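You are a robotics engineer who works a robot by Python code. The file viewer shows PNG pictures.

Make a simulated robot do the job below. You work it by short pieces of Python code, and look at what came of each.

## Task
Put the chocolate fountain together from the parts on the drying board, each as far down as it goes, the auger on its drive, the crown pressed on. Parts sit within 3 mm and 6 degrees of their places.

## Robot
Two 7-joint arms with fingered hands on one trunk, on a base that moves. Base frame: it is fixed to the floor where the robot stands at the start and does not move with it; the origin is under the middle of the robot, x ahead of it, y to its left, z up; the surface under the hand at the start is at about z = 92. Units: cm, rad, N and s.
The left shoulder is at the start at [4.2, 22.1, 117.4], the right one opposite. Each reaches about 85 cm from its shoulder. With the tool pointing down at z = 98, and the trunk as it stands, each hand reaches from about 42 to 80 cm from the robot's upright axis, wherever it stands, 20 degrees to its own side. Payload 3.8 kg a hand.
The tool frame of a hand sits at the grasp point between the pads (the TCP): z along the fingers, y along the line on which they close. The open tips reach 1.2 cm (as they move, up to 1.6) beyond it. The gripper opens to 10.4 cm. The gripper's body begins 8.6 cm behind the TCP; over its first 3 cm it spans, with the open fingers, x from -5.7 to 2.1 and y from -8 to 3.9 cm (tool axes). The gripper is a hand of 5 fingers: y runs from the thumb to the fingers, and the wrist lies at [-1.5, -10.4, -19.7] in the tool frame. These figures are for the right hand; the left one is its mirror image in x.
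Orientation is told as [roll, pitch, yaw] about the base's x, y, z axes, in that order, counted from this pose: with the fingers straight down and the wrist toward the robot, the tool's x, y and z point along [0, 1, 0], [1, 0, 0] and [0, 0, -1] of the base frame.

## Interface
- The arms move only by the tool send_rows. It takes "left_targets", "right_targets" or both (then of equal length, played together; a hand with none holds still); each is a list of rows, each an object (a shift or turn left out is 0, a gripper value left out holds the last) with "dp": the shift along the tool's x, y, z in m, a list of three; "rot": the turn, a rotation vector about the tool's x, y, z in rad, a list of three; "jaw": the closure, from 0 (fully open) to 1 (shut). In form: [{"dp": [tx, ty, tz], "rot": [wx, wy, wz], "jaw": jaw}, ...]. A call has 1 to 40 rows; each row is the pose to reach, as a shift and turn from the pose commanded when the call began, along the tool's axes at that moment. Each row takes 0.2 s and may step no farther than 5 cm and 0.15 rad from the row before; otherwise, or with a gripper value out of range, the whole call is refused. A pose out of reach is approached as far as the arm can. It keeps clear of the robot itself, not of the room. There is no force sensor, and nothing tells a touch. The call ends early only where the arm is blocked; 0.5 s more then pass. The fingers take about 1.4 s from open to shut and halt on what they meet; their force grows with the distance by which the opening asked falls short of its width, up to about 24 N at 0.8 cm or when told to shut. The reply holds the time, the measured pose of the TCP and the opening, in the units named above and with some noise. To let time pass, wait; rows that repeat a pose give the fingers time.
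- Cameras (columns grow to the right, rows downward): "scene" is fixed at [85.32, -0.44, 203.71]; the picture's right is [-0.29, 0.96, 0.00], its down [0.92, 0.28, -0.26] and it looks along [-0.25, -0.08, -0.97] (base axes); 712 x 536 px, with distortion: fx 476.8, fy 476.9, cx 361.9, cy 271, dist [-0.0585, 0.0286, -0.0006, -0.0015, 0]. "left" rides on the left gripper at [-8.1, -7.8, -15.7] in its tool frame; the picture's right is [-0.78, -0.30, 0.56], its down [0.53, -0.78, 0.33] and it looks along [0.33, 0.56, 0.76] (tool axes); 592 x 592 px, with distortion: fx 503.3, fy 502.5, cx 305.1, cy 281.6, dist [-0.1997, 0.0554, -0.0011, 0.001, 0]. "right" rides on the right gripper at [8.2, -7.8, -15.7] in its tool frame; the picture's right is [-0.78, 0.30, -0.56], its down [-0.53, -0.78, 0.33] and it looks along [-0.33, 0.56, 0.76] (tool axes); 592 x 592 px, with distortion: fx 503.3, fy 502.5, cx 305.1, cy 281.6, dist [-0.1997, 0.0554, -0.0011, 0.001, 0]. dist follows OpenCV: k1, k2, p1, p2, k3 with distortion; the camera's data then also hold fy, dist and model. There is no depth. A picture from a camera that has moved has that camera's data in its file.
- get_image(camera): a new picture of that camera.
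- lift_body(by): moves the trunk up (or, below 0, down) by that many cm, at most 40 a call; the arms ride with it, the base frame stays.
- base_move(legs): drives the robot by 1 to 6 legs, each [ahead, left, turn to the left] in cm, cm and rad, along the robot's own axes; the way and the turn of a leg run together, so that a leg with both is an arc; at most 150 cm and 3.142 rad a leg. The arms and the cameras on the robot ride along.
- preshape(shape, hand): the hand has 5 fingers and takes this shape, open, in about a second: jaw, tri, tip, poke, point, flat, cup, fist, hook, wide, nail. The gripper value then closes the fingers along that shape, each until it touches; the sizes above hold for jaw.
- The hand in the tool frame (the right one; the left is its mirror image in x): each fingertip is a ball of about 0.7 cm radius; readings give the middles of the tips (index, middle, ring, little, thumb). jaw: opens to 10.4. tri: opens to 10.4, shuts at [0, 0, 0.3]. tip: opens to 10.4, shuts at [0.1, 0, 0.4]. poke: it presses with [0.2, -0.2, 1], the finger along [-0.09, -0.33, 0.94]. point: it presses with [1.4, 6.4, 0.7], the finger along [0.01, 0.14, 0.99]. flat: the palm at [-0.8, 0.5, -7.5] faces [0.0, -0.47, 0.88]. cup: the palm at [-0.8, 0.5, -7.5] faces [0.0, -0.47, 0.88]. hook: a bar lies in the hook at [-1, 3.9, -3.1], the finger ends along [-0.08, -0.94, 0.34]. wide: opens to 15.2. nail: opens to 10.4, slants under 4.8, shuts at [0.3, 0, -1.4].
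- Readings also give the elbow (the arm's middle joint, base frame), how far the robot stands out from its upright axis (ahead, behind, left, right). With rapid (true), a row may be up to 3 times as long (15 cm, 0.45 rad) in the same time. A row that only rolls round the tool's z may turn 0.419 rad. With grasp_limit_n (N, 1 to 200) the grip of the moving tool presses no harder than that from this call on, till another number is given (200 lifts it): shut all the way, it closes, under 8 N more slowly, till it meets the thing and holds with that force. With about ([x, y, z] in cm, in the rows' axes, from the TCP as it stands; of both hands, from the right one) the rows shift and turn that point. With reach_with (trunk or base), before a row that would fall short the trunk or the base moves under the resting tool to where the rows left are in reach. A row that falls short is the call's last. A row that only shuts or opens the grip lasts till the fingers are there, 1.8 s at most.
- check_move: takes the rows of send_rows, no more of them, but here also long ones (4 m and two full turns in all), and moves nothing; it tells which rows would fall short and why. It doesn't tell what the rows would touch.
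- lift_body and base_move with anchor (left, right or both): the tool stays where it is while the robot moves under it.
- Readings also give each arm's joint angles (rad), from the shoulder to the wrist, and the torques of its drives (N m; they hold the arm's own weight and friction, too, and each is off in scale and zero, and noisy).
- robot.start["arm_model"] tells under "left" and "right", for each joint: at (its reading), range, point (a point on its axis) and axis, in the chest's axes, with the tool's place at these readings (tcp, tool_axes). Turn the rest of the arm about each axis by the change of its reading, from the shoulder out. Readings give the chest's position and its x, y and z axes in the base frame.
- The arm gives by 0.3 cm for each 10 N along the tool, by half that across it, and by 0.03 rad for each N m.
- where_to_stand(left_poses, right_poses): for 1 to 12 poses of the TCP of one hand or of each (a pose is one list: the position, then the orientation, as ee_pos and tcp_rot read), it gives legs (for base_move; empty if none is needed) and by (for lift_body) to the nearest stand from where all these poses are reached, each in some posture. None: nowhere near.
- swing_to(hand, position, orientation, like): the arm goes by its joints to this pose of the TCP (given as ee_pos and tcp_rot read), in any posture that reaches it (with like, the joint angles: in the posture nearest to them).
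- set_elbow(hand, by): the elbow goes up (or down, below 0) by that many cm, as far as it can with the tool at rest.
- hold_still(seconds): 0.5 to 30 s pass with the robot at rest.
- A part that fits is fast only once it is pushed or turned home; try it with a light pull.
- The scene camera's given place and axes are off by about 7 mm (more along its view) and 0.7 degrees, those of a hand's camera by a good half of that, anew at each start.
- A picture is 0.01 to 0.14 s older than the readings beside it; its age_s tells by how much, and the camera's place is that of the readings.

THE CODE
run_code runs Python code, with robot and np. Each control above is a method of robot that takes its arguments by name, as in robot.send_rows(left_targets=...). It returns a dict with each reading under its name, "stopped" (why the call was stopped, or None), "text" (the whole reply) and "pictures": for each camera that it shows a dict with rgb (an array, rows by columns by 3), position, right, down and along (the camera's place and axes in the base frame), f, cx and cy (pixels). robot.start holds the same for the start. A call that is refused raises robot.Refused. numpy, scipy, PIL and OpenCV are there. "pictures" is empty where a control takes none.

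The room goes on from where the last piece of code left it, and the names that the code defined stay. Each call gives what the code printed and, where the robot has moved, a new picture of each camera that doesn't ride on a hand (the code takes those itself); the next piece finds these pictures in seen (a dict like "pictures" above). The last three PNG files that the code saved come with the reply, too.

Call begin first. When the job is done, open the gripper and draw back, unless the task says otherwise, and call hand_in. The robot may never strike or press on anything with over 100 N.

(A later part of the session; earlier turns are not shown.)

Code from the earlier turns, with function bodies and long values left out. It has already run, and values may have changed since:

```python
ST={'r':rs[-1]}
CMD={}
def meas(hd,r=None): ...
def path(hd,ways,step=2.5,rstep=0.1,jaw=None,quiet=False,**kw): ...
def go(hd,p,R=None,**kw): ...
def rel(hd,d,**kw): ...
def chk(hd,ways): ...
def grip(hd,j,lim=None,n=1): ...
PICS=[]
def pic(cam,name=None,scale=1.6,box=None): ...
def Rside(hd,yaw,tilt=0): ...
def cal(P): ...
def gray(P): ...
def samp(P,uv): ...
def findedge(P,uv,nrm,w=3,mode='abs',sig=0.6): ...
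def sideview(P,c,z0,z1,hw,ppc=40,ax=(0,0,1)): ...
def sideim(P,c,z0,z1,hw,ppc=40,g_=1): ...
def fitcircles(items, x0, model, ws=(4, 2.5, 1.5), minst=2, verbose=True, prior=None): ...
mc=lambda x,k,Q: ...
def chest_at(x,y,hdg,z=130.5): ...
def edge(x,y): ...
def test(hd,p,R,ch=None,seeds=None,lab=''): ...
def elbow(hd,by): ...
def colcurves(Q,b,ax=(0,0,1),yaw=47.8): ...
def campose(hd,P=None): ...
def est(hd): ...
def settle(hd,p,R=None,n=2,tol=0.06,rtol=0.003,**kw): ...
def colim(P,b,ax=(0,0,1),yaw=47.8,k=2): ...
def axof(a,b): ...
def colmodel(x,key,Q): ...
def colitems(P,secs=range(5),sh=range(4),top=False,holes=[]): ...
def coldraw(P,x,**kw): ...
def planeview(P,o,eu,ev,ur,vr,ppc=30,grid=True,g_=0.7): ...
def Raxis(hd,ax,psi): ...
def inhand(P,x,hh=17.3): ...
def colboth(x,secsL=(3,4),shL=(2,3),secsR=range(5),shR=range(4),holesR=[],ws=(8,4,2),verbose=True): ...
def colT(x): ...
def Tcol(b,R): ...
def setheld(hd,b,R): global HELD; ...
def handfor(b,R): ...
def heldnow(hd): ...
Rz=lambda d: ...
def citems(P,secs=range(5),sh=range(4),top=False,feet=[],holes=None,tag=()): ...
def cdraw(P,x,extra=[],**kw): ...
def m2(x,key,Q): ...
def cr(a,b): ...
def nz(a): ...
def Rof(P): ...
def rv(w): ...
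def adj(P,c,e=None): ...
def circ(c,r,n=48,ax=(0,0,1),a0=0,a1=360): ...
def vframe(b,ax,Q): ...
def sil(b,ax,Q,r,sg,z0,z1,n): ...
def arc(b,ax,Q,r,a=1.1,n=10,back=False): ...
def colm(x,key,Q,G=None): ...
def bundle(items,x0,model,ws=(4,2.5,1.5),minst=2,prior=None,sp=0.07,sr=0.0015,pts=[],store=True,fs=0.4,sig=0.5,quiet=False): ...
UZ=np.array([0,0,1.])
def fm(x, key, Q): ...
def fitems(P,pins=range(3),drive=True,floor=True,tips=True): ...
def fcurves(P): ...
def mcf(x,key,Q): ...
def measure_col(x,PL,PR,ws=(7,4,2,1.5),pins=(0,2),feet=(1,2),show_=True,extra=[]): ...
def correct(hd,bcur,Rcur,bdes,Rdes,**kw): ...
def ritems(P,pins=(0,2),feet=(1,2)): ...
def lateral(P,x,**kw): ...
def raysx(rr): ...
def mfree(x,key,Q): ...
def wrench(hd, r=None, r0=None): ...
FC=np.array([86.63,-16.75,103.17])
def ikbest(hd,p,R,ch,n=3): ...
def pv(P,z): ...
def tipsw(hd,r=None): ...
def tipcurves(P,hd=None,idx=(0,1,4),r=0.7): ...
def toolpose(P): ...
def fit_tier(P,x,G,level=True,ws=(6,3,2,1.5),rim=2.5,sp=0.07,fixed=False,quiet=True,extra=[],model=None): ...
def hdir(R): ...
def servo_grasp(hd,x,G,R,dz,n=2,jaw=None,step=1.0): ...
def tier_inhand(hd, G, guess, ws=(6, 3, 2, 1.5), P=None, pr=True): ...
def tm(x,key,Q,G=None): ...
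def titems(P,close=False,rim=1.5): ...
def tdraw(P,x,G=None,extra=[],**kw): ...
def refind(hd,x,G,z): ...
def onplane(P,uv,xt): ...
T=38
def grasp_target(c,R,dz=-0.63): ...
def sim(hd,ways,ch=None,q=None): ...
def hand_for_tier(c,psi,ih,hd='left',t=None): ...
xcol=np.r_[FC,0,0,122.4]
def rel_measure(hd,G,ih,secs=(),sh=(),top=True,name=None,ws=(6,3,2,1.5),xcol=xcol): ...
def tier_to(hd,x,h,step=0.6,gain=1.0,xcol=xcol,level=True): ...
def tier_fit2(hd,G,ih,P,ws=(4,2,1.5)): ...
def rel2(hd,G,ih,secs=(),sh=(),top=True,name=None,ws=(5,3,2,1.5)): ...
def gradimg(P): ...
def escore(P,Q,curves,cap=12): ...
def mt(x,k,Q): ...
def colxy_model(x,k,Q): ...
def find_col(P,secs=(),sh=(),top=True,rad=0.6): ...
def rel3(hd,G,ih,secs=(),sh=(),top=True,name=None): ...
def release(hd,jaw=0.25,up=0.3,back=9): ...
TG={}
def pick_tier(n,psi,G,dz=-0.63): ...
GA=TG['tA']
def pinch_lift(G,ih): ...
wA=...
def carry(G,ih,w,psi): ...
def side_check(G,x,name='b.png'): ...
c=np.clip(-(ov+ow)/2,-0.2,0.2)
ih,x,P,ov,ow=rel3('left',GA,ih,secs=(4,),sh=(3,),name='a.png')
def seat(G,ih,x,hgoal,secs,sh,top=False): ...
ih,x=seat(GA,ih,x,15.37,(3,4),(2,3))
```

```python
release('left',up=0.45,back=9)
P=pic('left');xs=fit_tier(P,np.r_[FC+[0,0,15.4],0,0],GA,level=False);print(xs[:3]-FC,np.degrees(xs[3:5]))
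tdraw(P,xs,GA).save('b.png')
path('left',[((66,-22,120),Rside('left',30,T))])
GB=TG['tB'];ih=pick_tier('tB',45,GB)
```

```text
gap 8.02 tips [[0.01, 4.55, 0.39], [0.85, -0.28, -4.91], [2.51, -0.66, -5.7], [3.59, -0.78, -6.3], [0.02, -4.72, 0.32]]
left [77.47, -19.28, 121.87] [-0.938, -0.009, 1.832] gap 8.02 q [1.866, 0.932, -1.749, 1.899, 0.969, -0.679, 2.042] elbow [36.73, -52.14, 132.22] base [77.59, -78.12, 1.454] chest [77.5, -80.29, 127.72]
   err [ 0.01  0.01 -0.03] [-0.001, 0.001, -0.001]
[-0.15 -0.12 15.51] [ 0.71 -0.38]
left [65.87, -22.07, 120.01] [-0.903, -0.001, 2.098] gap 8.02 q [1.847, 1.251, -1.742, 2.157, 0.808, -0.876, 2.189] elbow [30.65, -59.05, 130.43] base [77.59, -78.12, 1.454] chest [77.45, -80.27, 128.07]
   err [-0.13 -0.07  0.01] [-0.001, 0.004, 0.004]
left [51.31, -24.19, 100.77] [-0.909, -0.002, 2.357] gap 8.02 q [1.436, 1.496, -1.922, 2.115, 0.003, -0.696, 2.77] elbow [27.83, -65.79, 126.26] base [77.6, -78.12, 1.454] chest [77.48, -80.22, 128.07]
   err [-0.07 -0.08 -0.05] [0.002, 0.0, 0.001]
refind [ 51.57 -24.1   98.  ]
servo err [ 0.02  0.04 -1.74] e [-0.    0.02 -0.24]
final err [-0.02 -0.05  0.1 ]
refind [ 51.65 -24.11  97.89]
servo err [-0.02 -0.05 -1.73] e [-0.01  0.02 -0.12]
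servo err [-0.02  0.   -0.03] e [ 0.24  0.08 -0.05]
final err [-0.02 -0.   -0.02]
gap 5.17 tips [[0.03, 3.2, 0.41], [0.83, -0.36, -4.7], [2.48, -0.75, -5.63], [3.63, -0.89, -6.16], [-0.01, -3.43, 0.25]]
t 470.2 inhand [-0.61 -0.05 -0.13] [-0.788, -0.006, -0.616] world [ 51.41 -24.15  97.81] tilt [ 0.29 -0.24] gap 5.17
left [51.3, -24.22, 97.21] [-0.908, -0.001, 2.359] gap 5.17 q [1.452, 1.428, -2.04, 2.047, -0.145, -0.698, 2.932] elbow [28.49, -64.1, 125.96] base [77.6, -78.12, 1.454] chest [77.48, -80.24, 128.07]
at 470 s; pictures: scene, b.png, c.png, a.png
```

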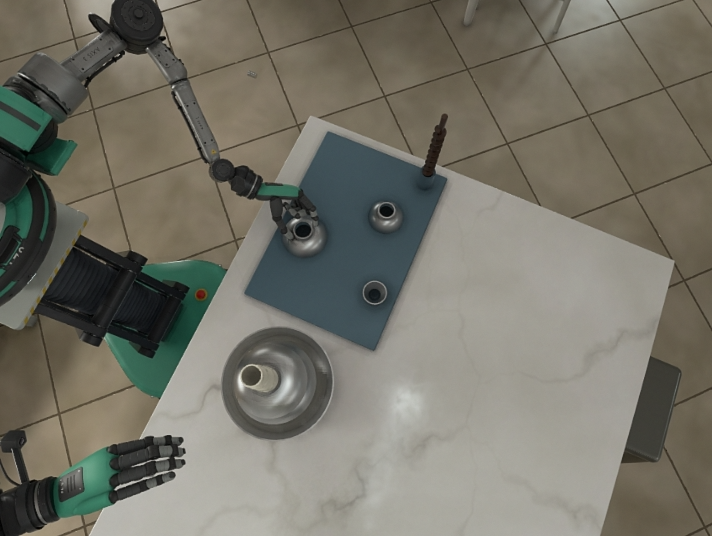

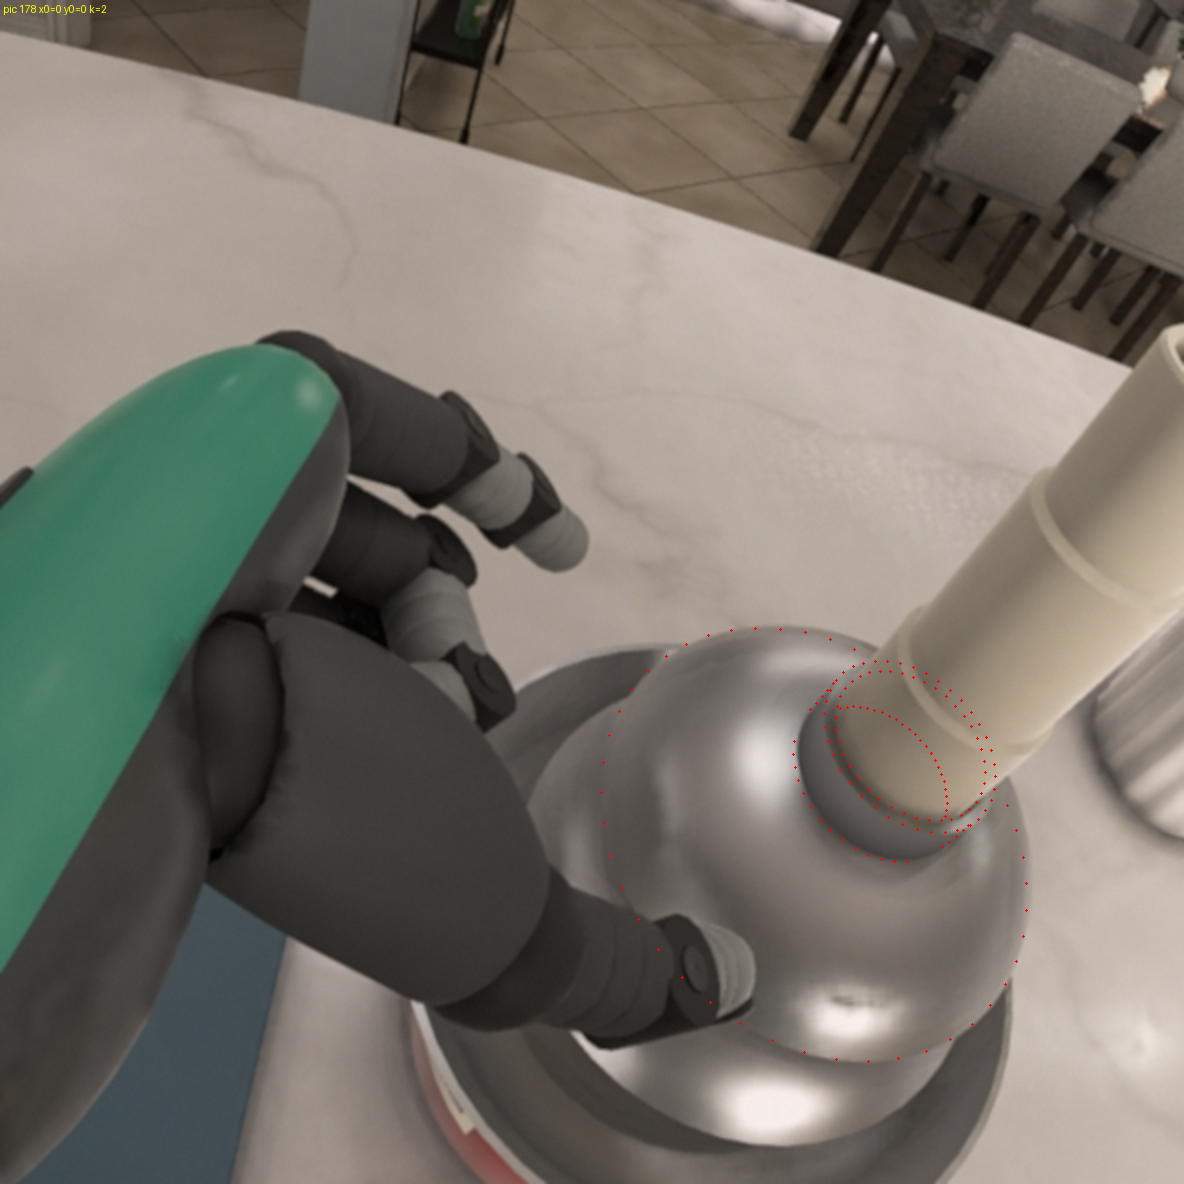

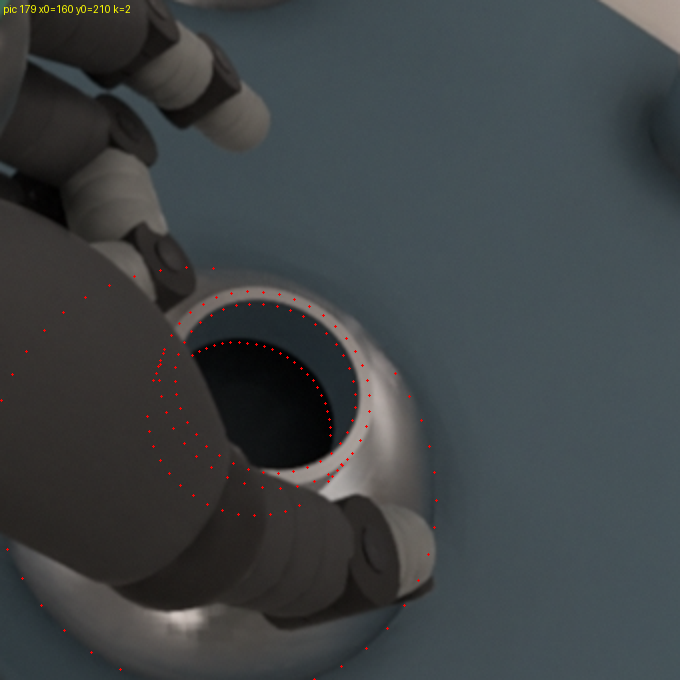

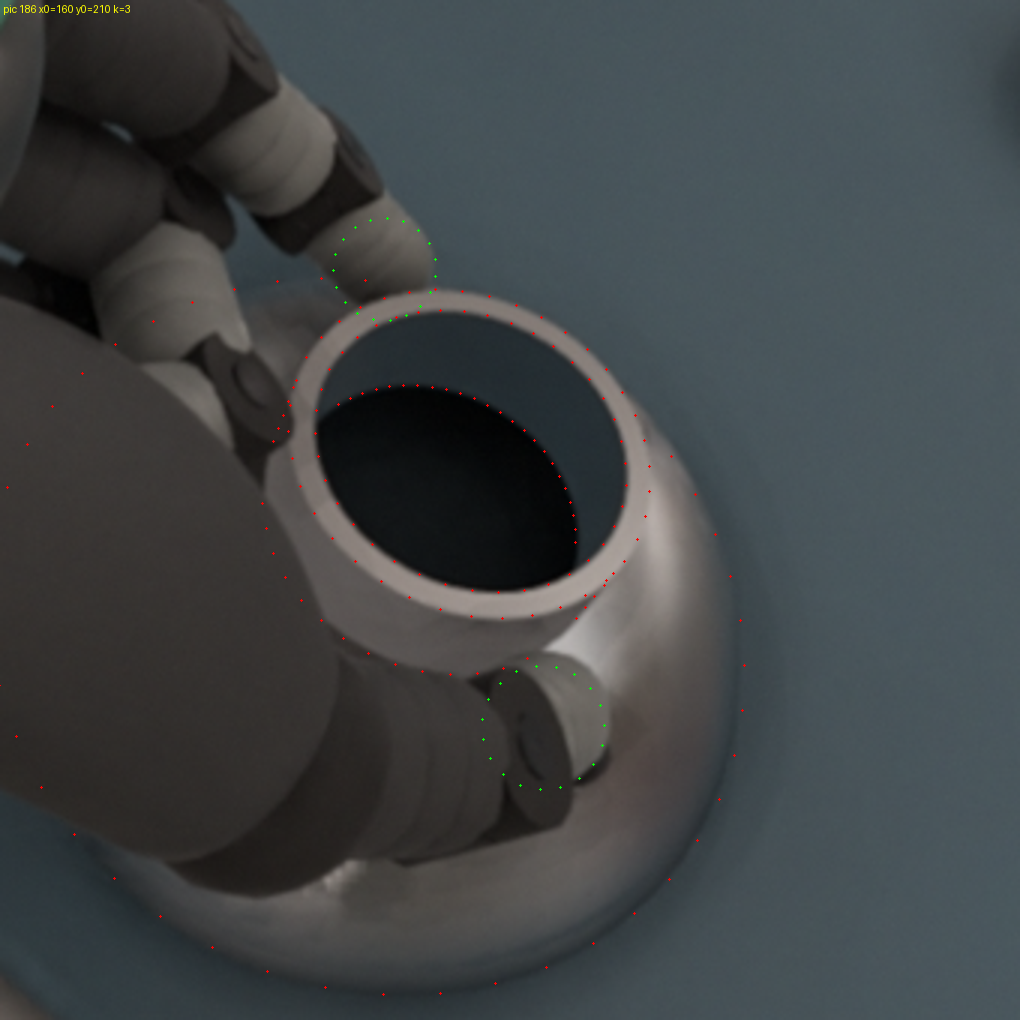

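```python
def refit_dome(G,x):
    P=PICS[-1];x0=x.copy()
    xx=bundle(titems(P,True,2.5),np.r_[x[:3],0,0,G],tm,ws=(4,2,1.5),prior=lambda z:np.r_[z[3:5]*1e3,(z[[5,6,9,10]]-G[[0,1,4,5]])*300,(z[8]-4.58)*20],sp=0.002,sr=1e-4,store=False)
    G[2:4]=xx[7:9]
p,R=campose('left',PICS[-1]);refit_dome(GB,p+R@ih[0])
ih=pinch_lift(GB,ih)
wB=[((54,-23,108),Rside('left',40,T)),((68,-19,138),Rside('left',22,T))]
t=chk('left',wB+[hand_for_tier(FC+[0,0,34.0],15,ih),hand_for_tier(FC+[0,0,20],15,ih)]);print(t[:40])
assert 'every row' in t
ih,x=carry(GB,ih,wB,15)
xcol_eff=np.r_[FC+[-0.1,-0.04,0],0,0,122.4]
tier_to('left',x,30.0,step=1,xcol=xcol_eff)
ih,x,P,ov,ow=rel3('left',GB,ih,name='a.png');side_check(GB,x)
```

```text
bundle [51.412, -24.172, 97.85, 0.0, -0.0, 2.275, 1.962, 5.556, 4.547, 1.72, 1.827] 
  sd [0.004, 0.018, 0.027, 0.001, 0.001, 0.003, 0.003, 0.012, 0.023, 0.003, 0.003] n 106 med 0.1
gap 3.87 tips [[-0.03, 2.64, 0.32], [0.86, -0.37, -5.34], [2.48, -0.77, -6.12], [3.6, -0.82, -6.61], [0.05, -2.81, 0.27]]
[[-0.03, 2.64, 0.32], [0.97, -0.2, -5.95], [2.56, -0.48, -6.5], [3.74, -0.62, -7.0], [0.01, -2.97, 0.34]]
t 473.0 inhand [-0.63 -0.14 -0.24] [-0.787, -0.004, -0.617] world [ 51.43 -24.27  97.88] tilt [ 0.16 -0.21] gap 3.96
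t 474.2 inhand [-0.61 -0.14 -0.26] [-0.789, 0.002, -0.614] world [ 51.56 -24.25  99.36] tilt [-0.05  0.12] gap 3.96
t 478.2 inhand [-0.63 -0.13 -0.27] [-0.788, 0.003, -0.615] world [ 51.56 -24.23  99.36] tilt [-0.13  0.12] gap 3.99
every row is in reach
left fingertips at
t 479.7 inhand [-0.64 -0.13 -0.28] [-0.785, 0.001, -0.619] world [ 54.32 -23.07 108.64] tilt [-0.14  0.12] gap 3.99
t 484.3 inhand [-0.64 -0.19 -0.26] [-0.789, -0.012, -0.614] world [ 68.24 -19.03 138.76] tilt [ 0.22 -0.44] gap 3.92
left [86.37, -16.76, 136.37] [-0.905, 0.019, 1.833] gap 3.92 q [2.023, 0.538, -1.585, 1.461, 1.335, -0.915, 1.808] elbow [46.41, -48.17, 139.12] base [77.6, -78.12, 1.454] chest [77.53, -80.31, 128.37]
   err [-0.03 -0.14 -0.13] [-0.008, 0.002, 0.0]
t 487.4 inhand [-0.64 -0.19 -0.26] [-0.785, -0.013, -0.619] world [ 86.66 -16.78 137.21] tilt [-0.27  0.16] gap 3.92
t 488.7 off vision [-0.37 -0.08] off cam [-0.28  0.1 ] off ee [-0.23 -0.  ] h 30.04 30.01 dz -0.01 tilt [0.27 0.26] inhand [-0.64 -0.14 -0.26] gap 3.96 tau [16.24, -0.48, 8.38, -2.68, -0.45, 1.09, -0.08]
at 489 s; pictures: scene, a.png, b.png
```

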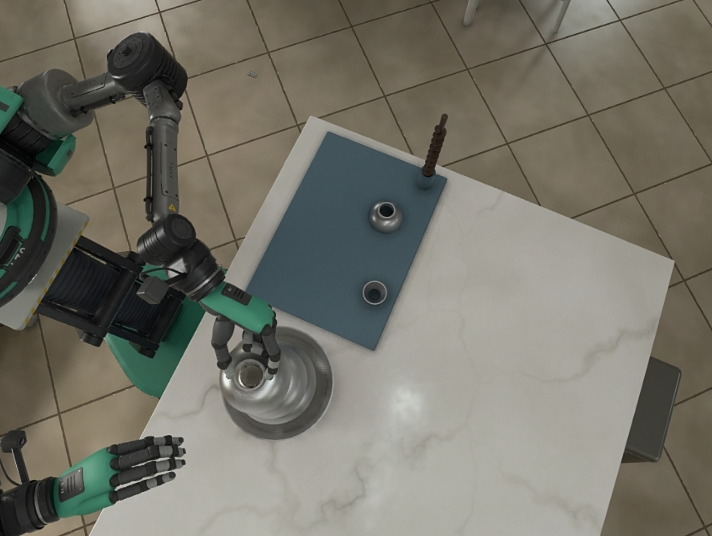

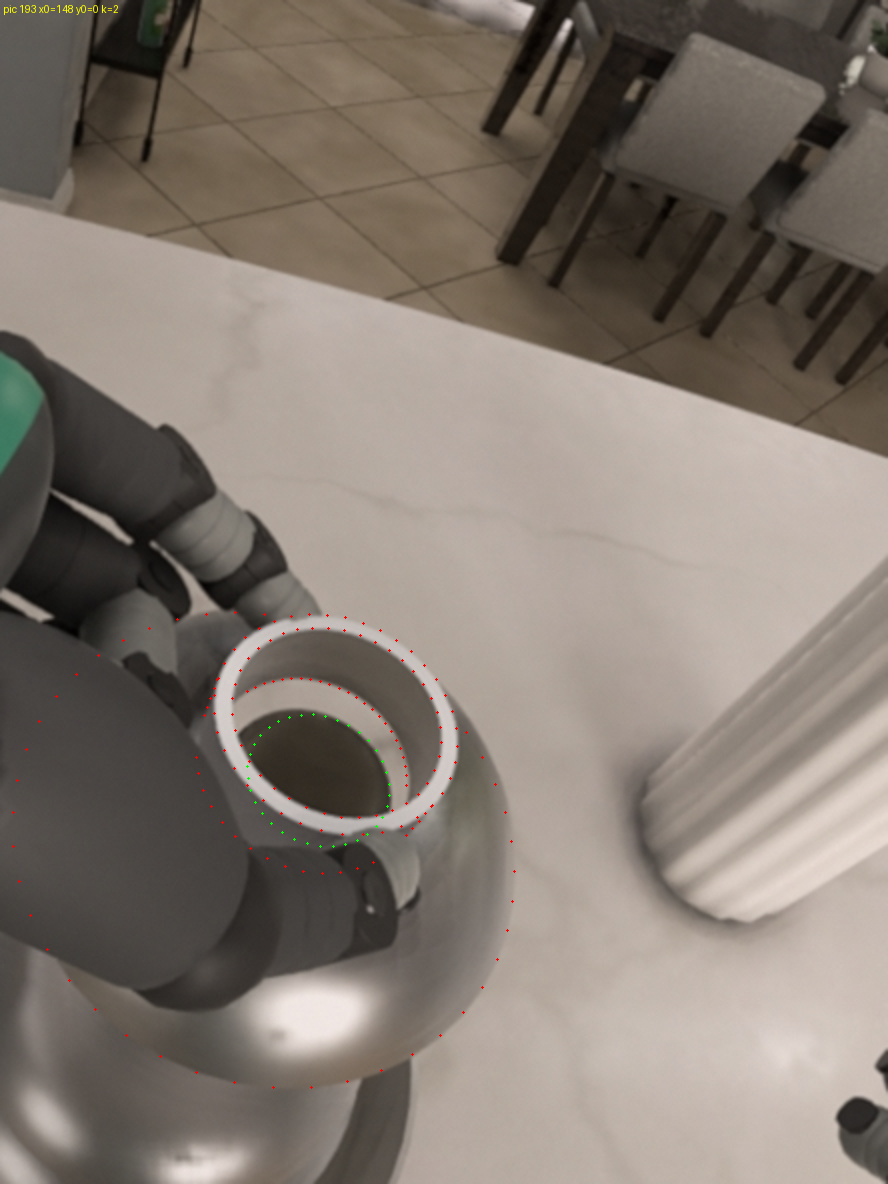

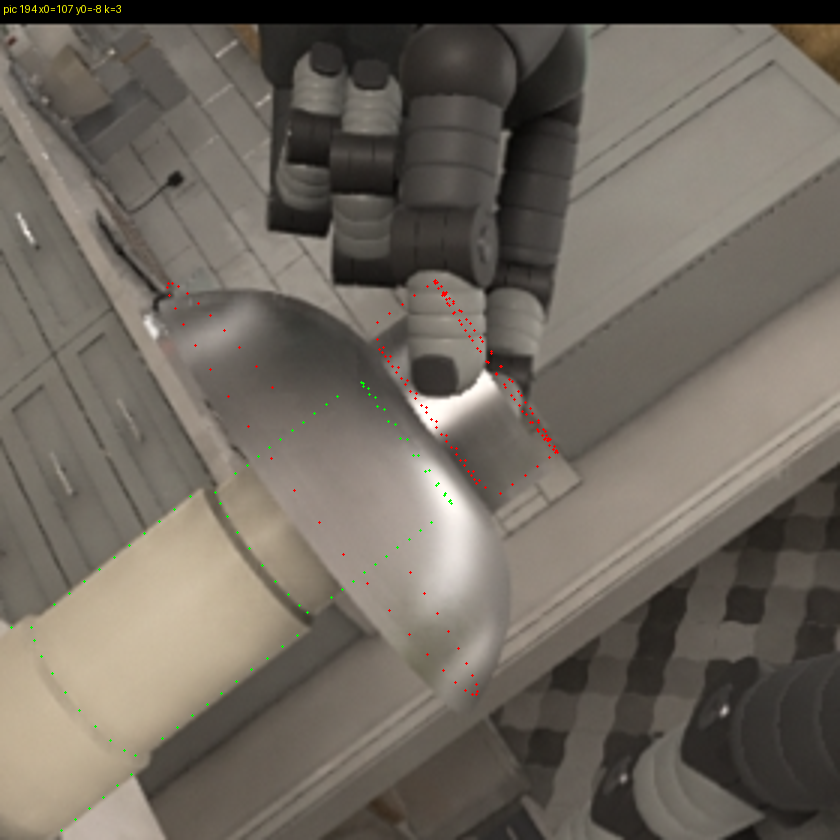

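```python
rel('left',(0.11,-0.05,-0.2),quiet=True);rel('left',(0,0,-3.6),step=0.5,quiet=True)
ih,x,P,ov,ow=rel3('left',GB,ih,name='c.png')
off=(ov+(ow+[0.12,0.04]))/2;print('off',off);c=np.clip(-off,-0.2,0.2);rel('left',(c[0],c[1],-0.3),quiet=True);x[2]-=0.3
ih,x=seat(GB,ih,x,20.4,(4,),(3,),top=True);side_check(GB,x)
```

```text
t 491.3 off vision [ 0.02 -0.07] off cam [-0.   -0.02] off ee [-0.1  -0.01] h 26.20 25.91 dz 0.05 tilt [0.27 0.43] inhand [-0.62 -0.15 -0.26] gap 3.96 tau [16.91, -0.37, 8.82, -2.28, -0.61, 0.89, -0.07]
off [ 0.05 -0.02]
t 492.9 off vision [-0.05 -0.04] off cam [-0.16 -0.08] off ee [-0.21 -0.03] h 24.84 24.71 dz 0.10 tilt [0.83 0.17] inhand [-0.58 -0.15 -0.25] gap 3.96 tau [16.15, -0.54, 8.67, -2.4, -0.61, 0.9, -0.06]
   F [ 1.75  1.45 -0.15]
t 493.9 off vision [-0.12 -0.01] off cam [-0.28  0.08] off ee [-0.28 -0.07] h 23.80 23.80 dz 0.03 tilt [0.86 0.03] inhand [-0.57 -0.15 -0.24] gap 3.96 tau [16.28, -0.75, 8.87, -2.23, -0.63, 1.03, -0.09]
   F [ 1.37  1.61 -0.43]
t 494.8 off vision [-0.08 -0.  ] off cam [-0.15 -0.03] off ee [-0.3  -0.06] h 22.91 22.87 dz 0.12 tilt [0.78 0.17] inhand [-0.58 -0.15 -0.24] gap 3.96 tau [16.41, -0.24, 8.5, -2.42, -0.66, 0.95, -0.01]
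   F [ 2.26  1.66 -0.46]
t 496.0 off vision [0.05 0.1 ] off cam [-0.15 -0.05] off ee [-0.12  0.03] h 21.86 21.73 dz 0.23 tilt [0.96 0.21] inhand [-0.57 -0.15 -0.24] gap 3.96 tau [16.26, -0.89, 8.68, -2.5, -0.64, 0.94, -0.07]
   F [ 0.99  0.82 -0.19]
t 497.2 off vision [0.04 0.13] off cam [-0.19 -0.07] off ee [-0.22  0.06] h 20.83 20.72 dz 0.17 tilt [0.31 0.16] inhand [-0.62 -0.17 -0.24] gap 3.87 tau [16.19, -0.72, 8.61, -2.33, -0.57, 0.83, -0.11]
   F [ 1.92  1.9  -0.19]
t 497.9 off vision [0.07 0.12] off cam [-0.17 -0.03] off ee [-0.14 -0.11] h 20.76 20.69 dz 0.25 tilt [ 0.76 -0.34] inhand [-0.67 -0.16 -0.26] gap 3.84 tau [14.65, -1.04, 7.67, -2.15, -0.4, 0.61, -0.16]
   F [1.19 1.27 2.13]
t 498.6 off vision [0.08 0.12] off cam [-0.17 -0.18] off ee [-0.1   0.05] h 20.66 20.50 dz 0.19 tilt [ 0.73 -0.04] inhand [-0.78 -0.14 -0.28] gap 3.91 tau [12.67, -1.14, 6.22, -1.5, -0.16, 0.24, -0.28]
   F [1.71 2.24 5.05]
at 499 s; pictures: scene, c.png, a.png, b.png
```

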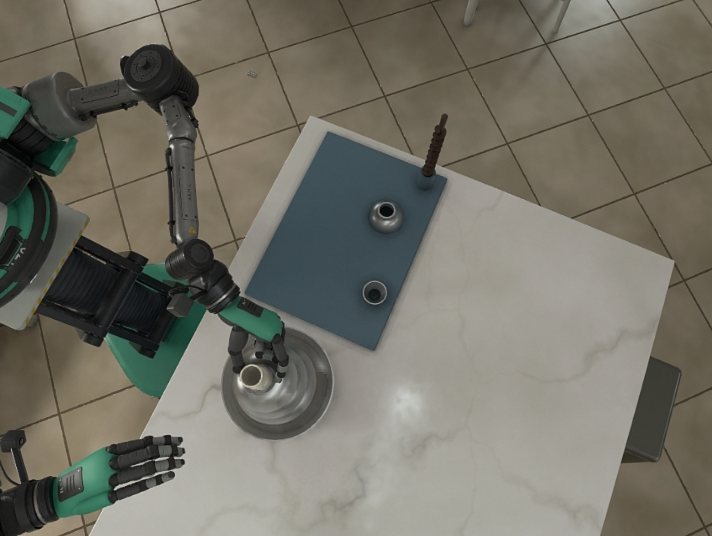

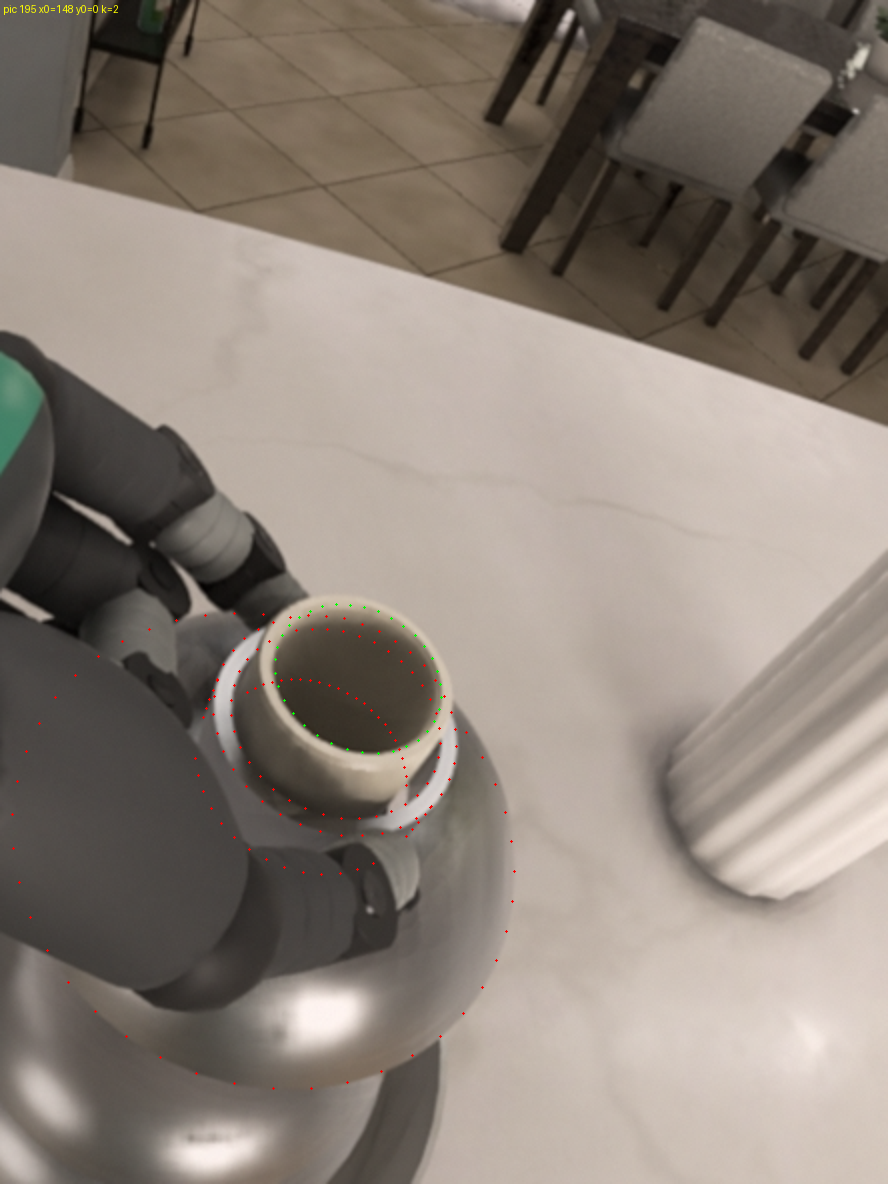

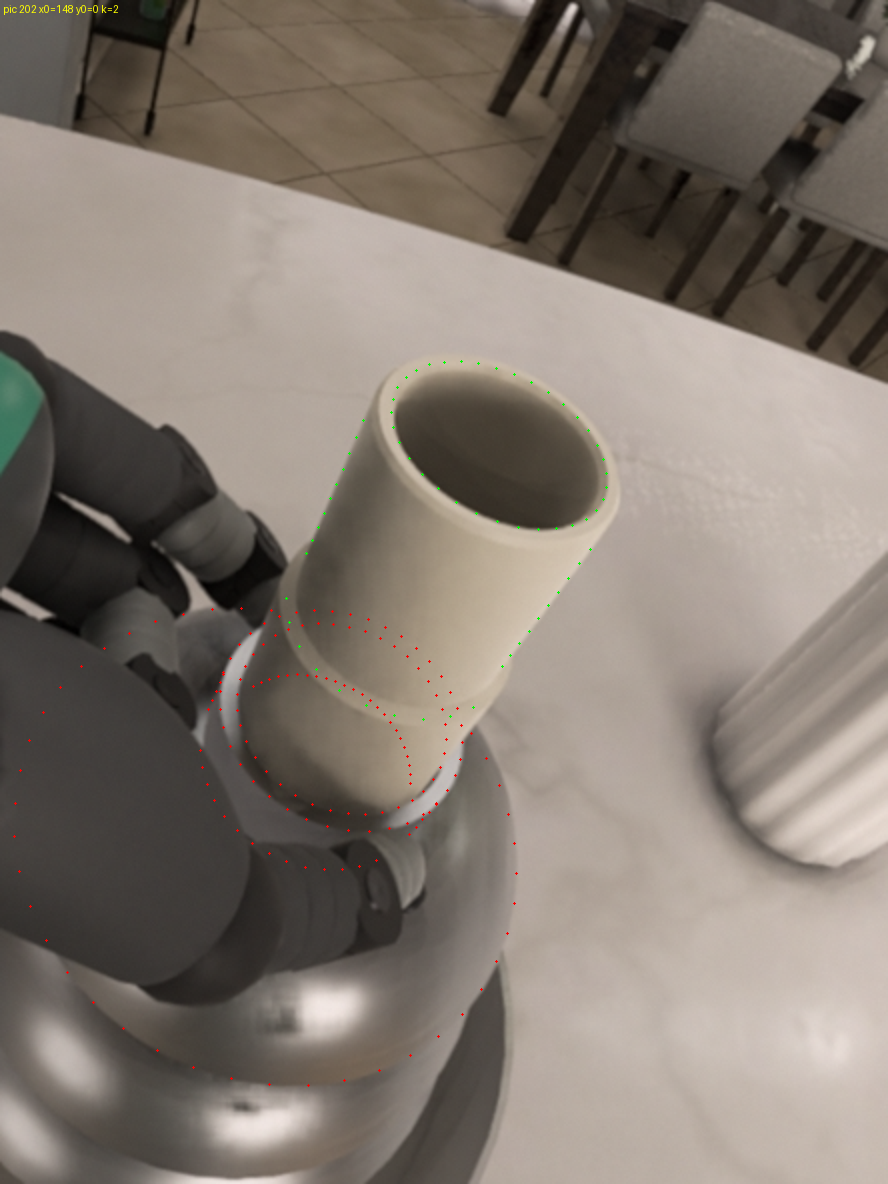

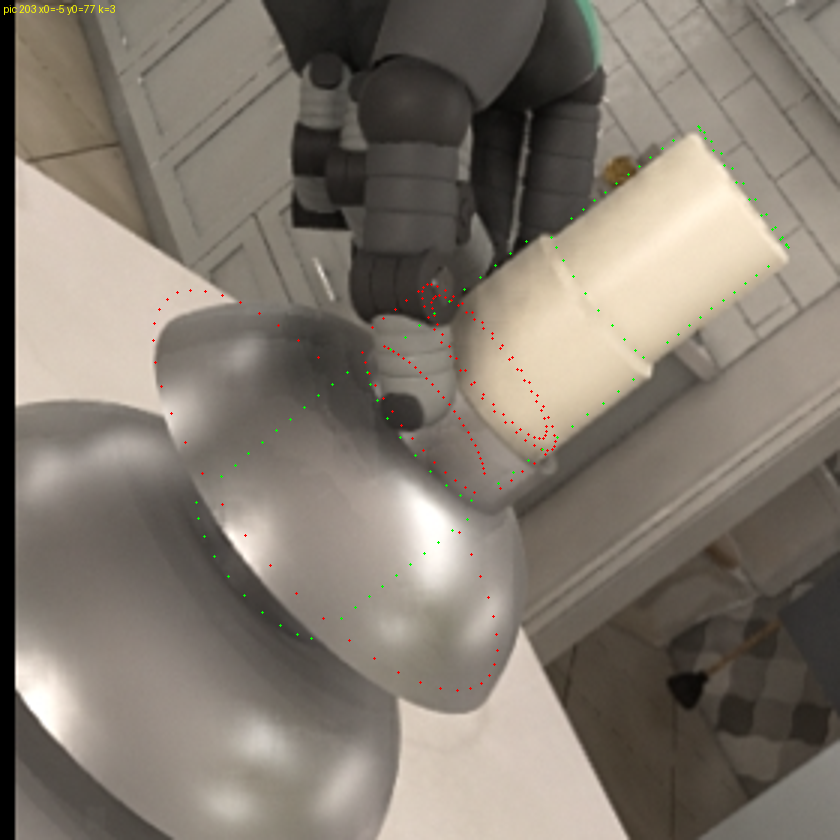

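```python
release('left',up=0.4,back=9)
P=pic('left');xs=fit_tier(P,np.r_[FC+[0,0,20.4],0,0],GB,level=False);print(xs[:3]-FC,np.degrees(xs[3:5]))
tdraw(P,xs,GB,c2=(296,296),w=296,k=1).save('b.png')
path('left',[((62,-18,120),Rside('left',35,T))])
GCc=TG['tC'];GCc[2:4]=[4.35,4.55];ih=pick_tier('tC',55,GCc)
```

```text
gap 8.04 tips [[0.0, 4.56, 0.39], [0.89, -0.42, -4.85], [2.51, -0.65, -5.84], [3.66, -0.85, -6.23], [0.07, -4.77, 0.38]]
left [77.45, -18.9, 127.06] [-0.91, 0.007, 1.832] gap 8.05 q [1.962, 0.895, -1.705, 1.827, 1.189, -0.77, 1.887] elbow [37.58, -52.02, 134.7] base [77.6, -78.12, 1.454] chest [77.57, -80.31, 127.82]
   err [-0.03  0.07 -0.08] [0.002, -0.004, -0.001]
[-0.22 -0.13 20.59] [0.57 0.45]
left [62.06, -18.06, 119.88] [-0.903, 0.006, 2.183] gap 8.05 q [1.85, 1.244, -1.751, 2.028, 0.833, -0.853, 2.155] elbow [30.75, -58.77, 130.06] base [77.59, -78.12, 1.454] chest [77.5, -80.3, 127.88]
   err [ 0.06 -0.06 -0.12] [-0.008, 0.0, 0.001]
left [40.76, -6.79, 100.51] [-0.904, 0.004, 2.531] gap 8.05 q [1.438, 1.108, -1.826, 1.316, 0.387, -0.44, 2.562] elbow [33.3, -55.72, 124.74] base [77.59, -78.12, 1.454] chest [77.48, -80.27, 127.88]
   err [-0.17 -0.14 -0.11] [-0.005, -0.001, 0.0]
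refind [40.97 -5.68 96.58]
servo err [-0.01  0.93 -1.9 ] e [-0.02  0.02  0.31]
final err [-0.05 -0.16  0.23]
refind [40.88 -5.52 96.7 ]
servo err [-0.37  0.09 -1.47] e [ 0.09 -0.06  0.04]
servo err [ 0.11 -0.06 -0.27] e [0.01 0.13 0.25]
final err [ 0.12 -0.06 -0.17]
gap 4.66 tips [[0.0, 3.04, 0.31], [0.81, -0.37, -4.65], [2.52, -0.7, -5.51], [3.68, -0.75, -6.06], [-0.06, -3.08, 0.3]]
t 513.8 inhand [-0.92 -0.23 -0.27] [-0.774, 0.009, -0.633] world [41.04 -5.68 97.96] tilt [-1.23 -0.88] gap 4.66
left [40.37, -5.87, 96.87] [-0.909, -0.003, 2.53] gap 4.66 q [1.312, 1.028, -1.756, 1.176, 0.264, -0.377, 2.665] elbow [34.52, -54.39, 122.08] base [77.6, -78.12, 1.454] chest [77.48, -80.3, 127.88]
at 514 s; pictures: scene, b.png, c.png, a.png
```

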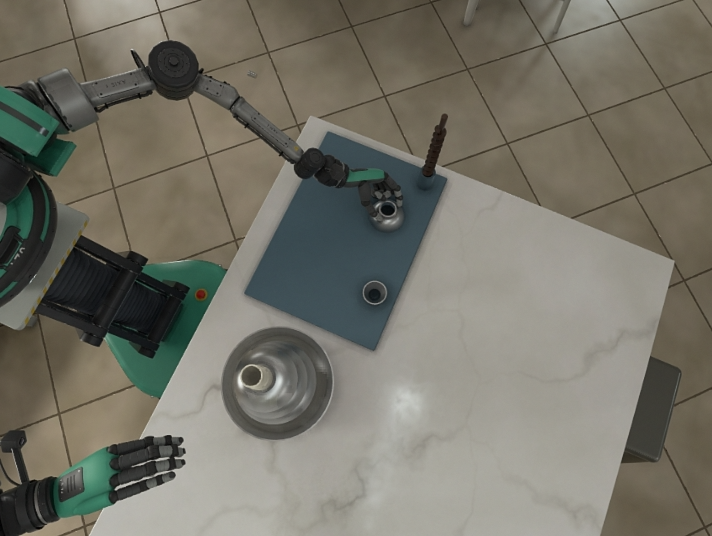

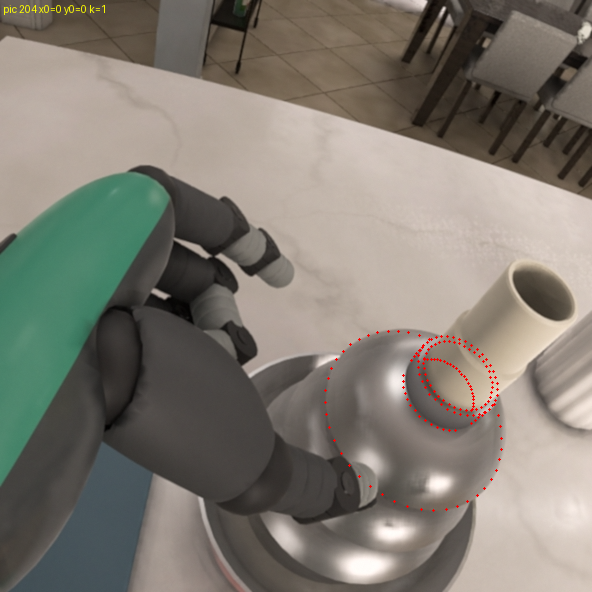

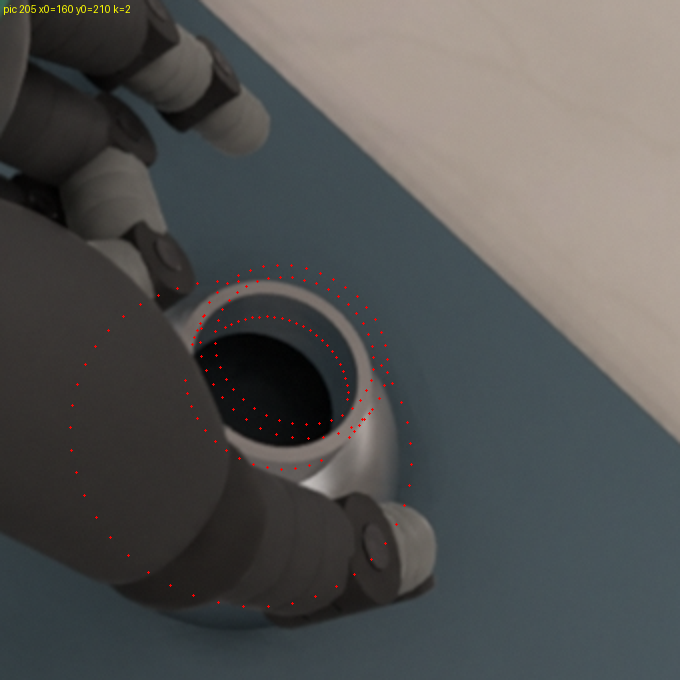

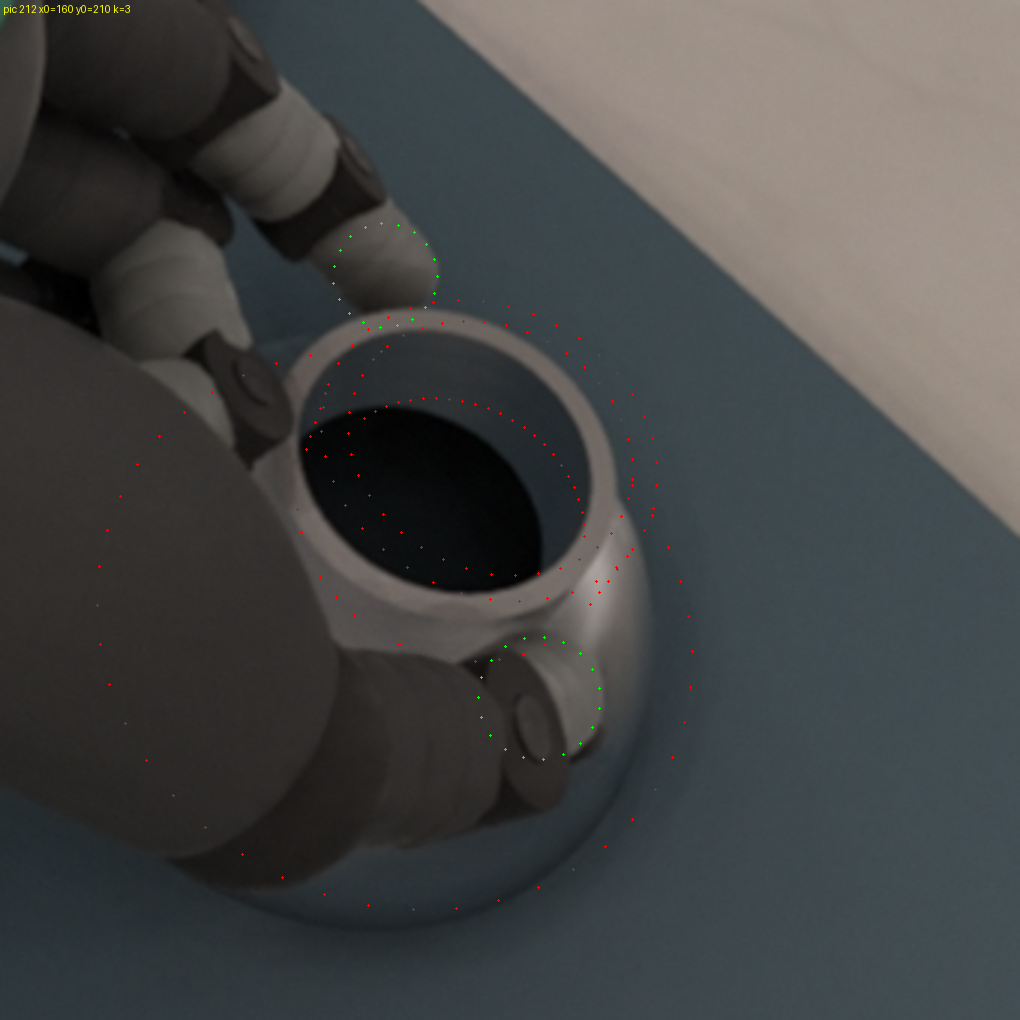

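```python
def search_tier(P,x,G,rad=1.0,keys=(('ri',),('ro',),('bb',))):
    Q=cal(P);base_=[tm(np.r_[x[:3],0,0],k,Q,G) for k in keys];g_=np.arange(-rad,rad+.01,.05)
    sc=np.array([[escore(P,Q,[c+[dx,dy,0] for c in base_]) for dy in g_] for dx in g_]);i,j=np.unravel_index(sc.argmax(),sc.shape)
    return np.r_[x[0]+g_[i],x[1]+g_[j],x[2],0,0]
def titems(P,close=False,rim=1.5):
    return ([(P,('ro',),'abs'),(P,('ri',),'abs'),(P,('bb',),'abs')] if close else [(P,('ring',),'ridge')])+([(P,('rim',rim),'abs')] if rim else [])
grip('left',0.35)
P=pic('left');x=search_tier(P,np.array([41.1,-6.4,97.8]),GCc);print(x)
x=fit_tier(P,x,GCc,ws=(2,1.5),rim=0);print(x)
GCc[2]=4.3
xx=bundle(titems(P,True,2.0),np.r_[x[:3],0,0,GCc],tm,ws=(2,1.5),prior=lambda z:np.r_[z[3:5]*1e3,(z[[5,6,9,10]]-GCc[[0,1,4,5]])*300,(z[8]-4.58)*20],sp=0.002,sr=1e-4,store=False);GCc[2:4]=xx[7:9]
p,R=campose('left',P);print(R.T@(x[:3]-p));tdraw(P,xx[:5],GCc,extra=[tipcurves(P,idx=(0,4))],c2=(330,380),w=170,k=3).save('a.png')
```

```text
gap 6.73 tips [[0.02, 4.0, 0.41], [0.81, -0.37, -4.65], [2.52, -0.7, -5.51], [3.68, -0.75, -6.06], [-0.04, -4.15, 0.3]]
[40.75 -6.15 97.8   0.    0.  ]
[40.78 -6.35 98.14  0.   -0.  ]
bundle [40.78, -6.348, 98.128, 0.0, -0.0, 2.064, 1.753, 4.341, 4.56, 1.72, 1.813] 
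  sd [0.005, 0.017, 0.026, 0.001, 0.001, 0.003, 0.003, 0.011, 0.027, 0.003, 0.003] n 112 med 0.11
[-0.64 -0.41 -0.94]
at 515 s; pictures: scene, a.png
```

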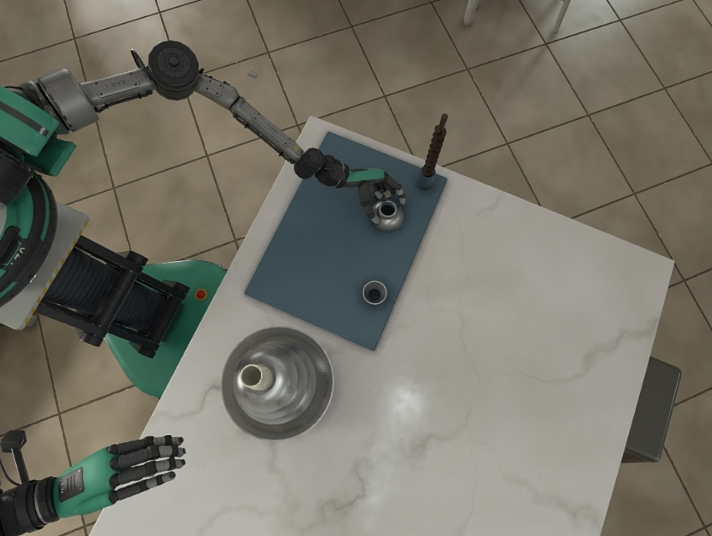

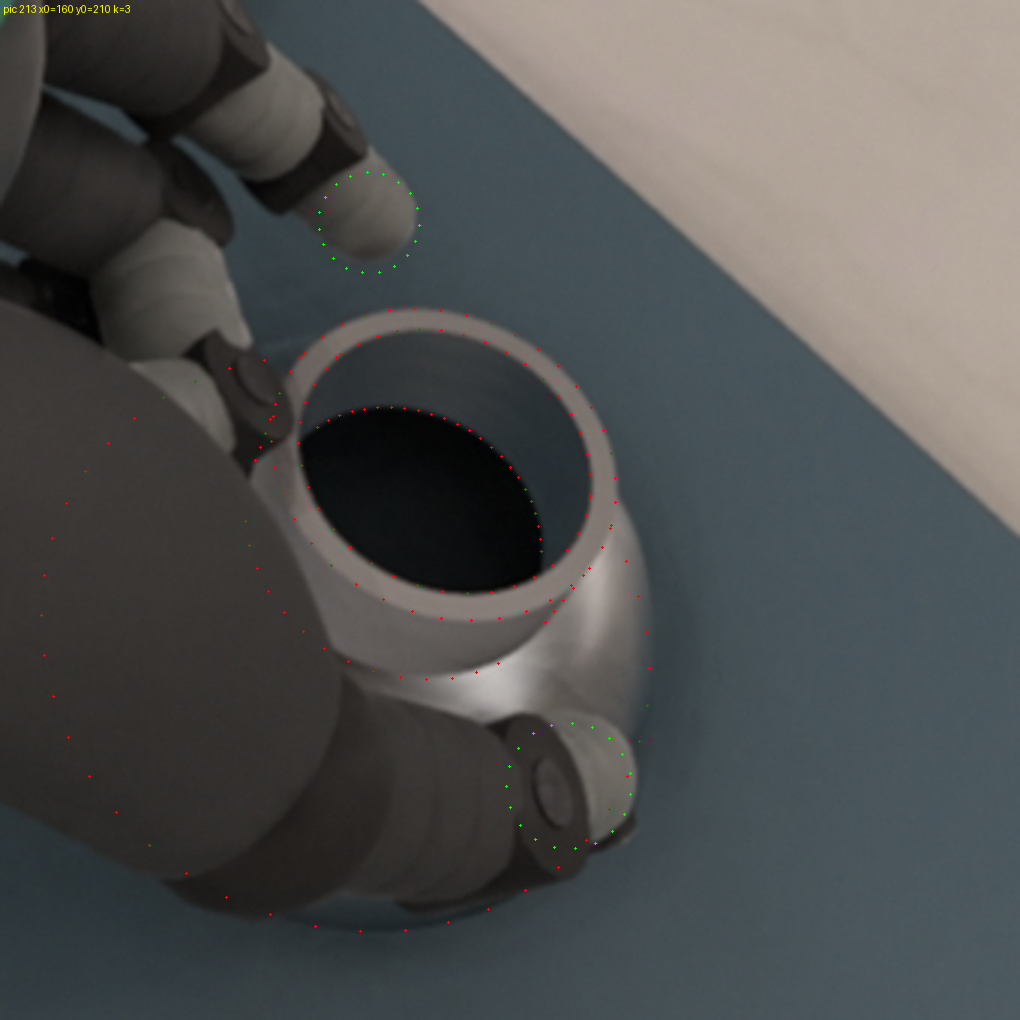

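```python
GCc[:3]=[2.097,1.781,4.41]
x=fit_tier(P,np.r_[40.85,-6.2,97.85,0,0],GCc,ws=(3,2,1.5));print(x)
RC=Rside('left',55,T)
def servo_rel(x,G,R,dz,n=3):
    for i in range(n):
        P=pic('left');x=search_tier(P,x,G,0.4);x=fit_tier(P,x,G,ws=(2,1.5));p,Rt=campose('left',P);e=grasp_target(x,R,dz)-p;print('x',x[:3],'err',e)
        if np.linalg.norm(e)<0.09 or i==n-1:break
        go('left',CMD['left'][0]+e,step=0.5,quiet=True)
    return x,(Rt.T@(x[:3]-p),Rt.T@UZ)
x,ih=servo_rel(x,GCc,RC,-0.63,4);print(ih)
grip('left',1-(4.2+0.55)/10.3,lim=8)
ih=pinch_lift(GCc,ih)
```

```text
[40.75 -6.2  97.9   0.    0.  ]
x [40.75 -6.2  97.9 ] err [-0.12 -0.54  0.21]
x [40.7  -6.17 97.74] err [-0.05 -0.04 -0.03]
(array([-0.6 , -0.06, -0.21]), array([-0.79,  0.  , -0.61]))
gap 4.8 tips [[-0.04, 3.16, 0.35], [0.81, -0.37, -4.65], [2.52, -0.7, -5.51], [3.58, -0.78, -6.19], [0.03, -3.12, 0.35]]
gap 3.7 tips [[-0.09, 2.48, 0.43], [0.72, -0.4, -5.09], [2.55, -0.66, -5.89], [3.63, -0.83, -6.5], [-0.03, -2.56, 0.27]]
[[0.0, 2.5, 0.39], [0.7, -0.24, -5.89], [2.54, -0.35, -6.53], [3.69, -0.69, -7.06], [0.03, -2.7, 0.27]]
t 519.2 inhand [-0.57 -0.   -0.24] [-0.791, 0.004, -0.611] world [40.62 -6.15 97.72] tilt [0.08 0.09] gap 3.61
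t 520.4 inhand [-0.55  0.01 -0.23] [-0.789, 0.011, -0.615] world [40.55 -6.21 99.13] tilt [-0.5   0.08] gap 3.61
t 524.4 inhand [-0.55 -0.   -0.24] [-0.79, -0.01, -0.613] world [40.56 -6.2  99.12] tilt [ 0.53 -0.52] gap 3.64
at 524 s; pictures: scene, a.png
```

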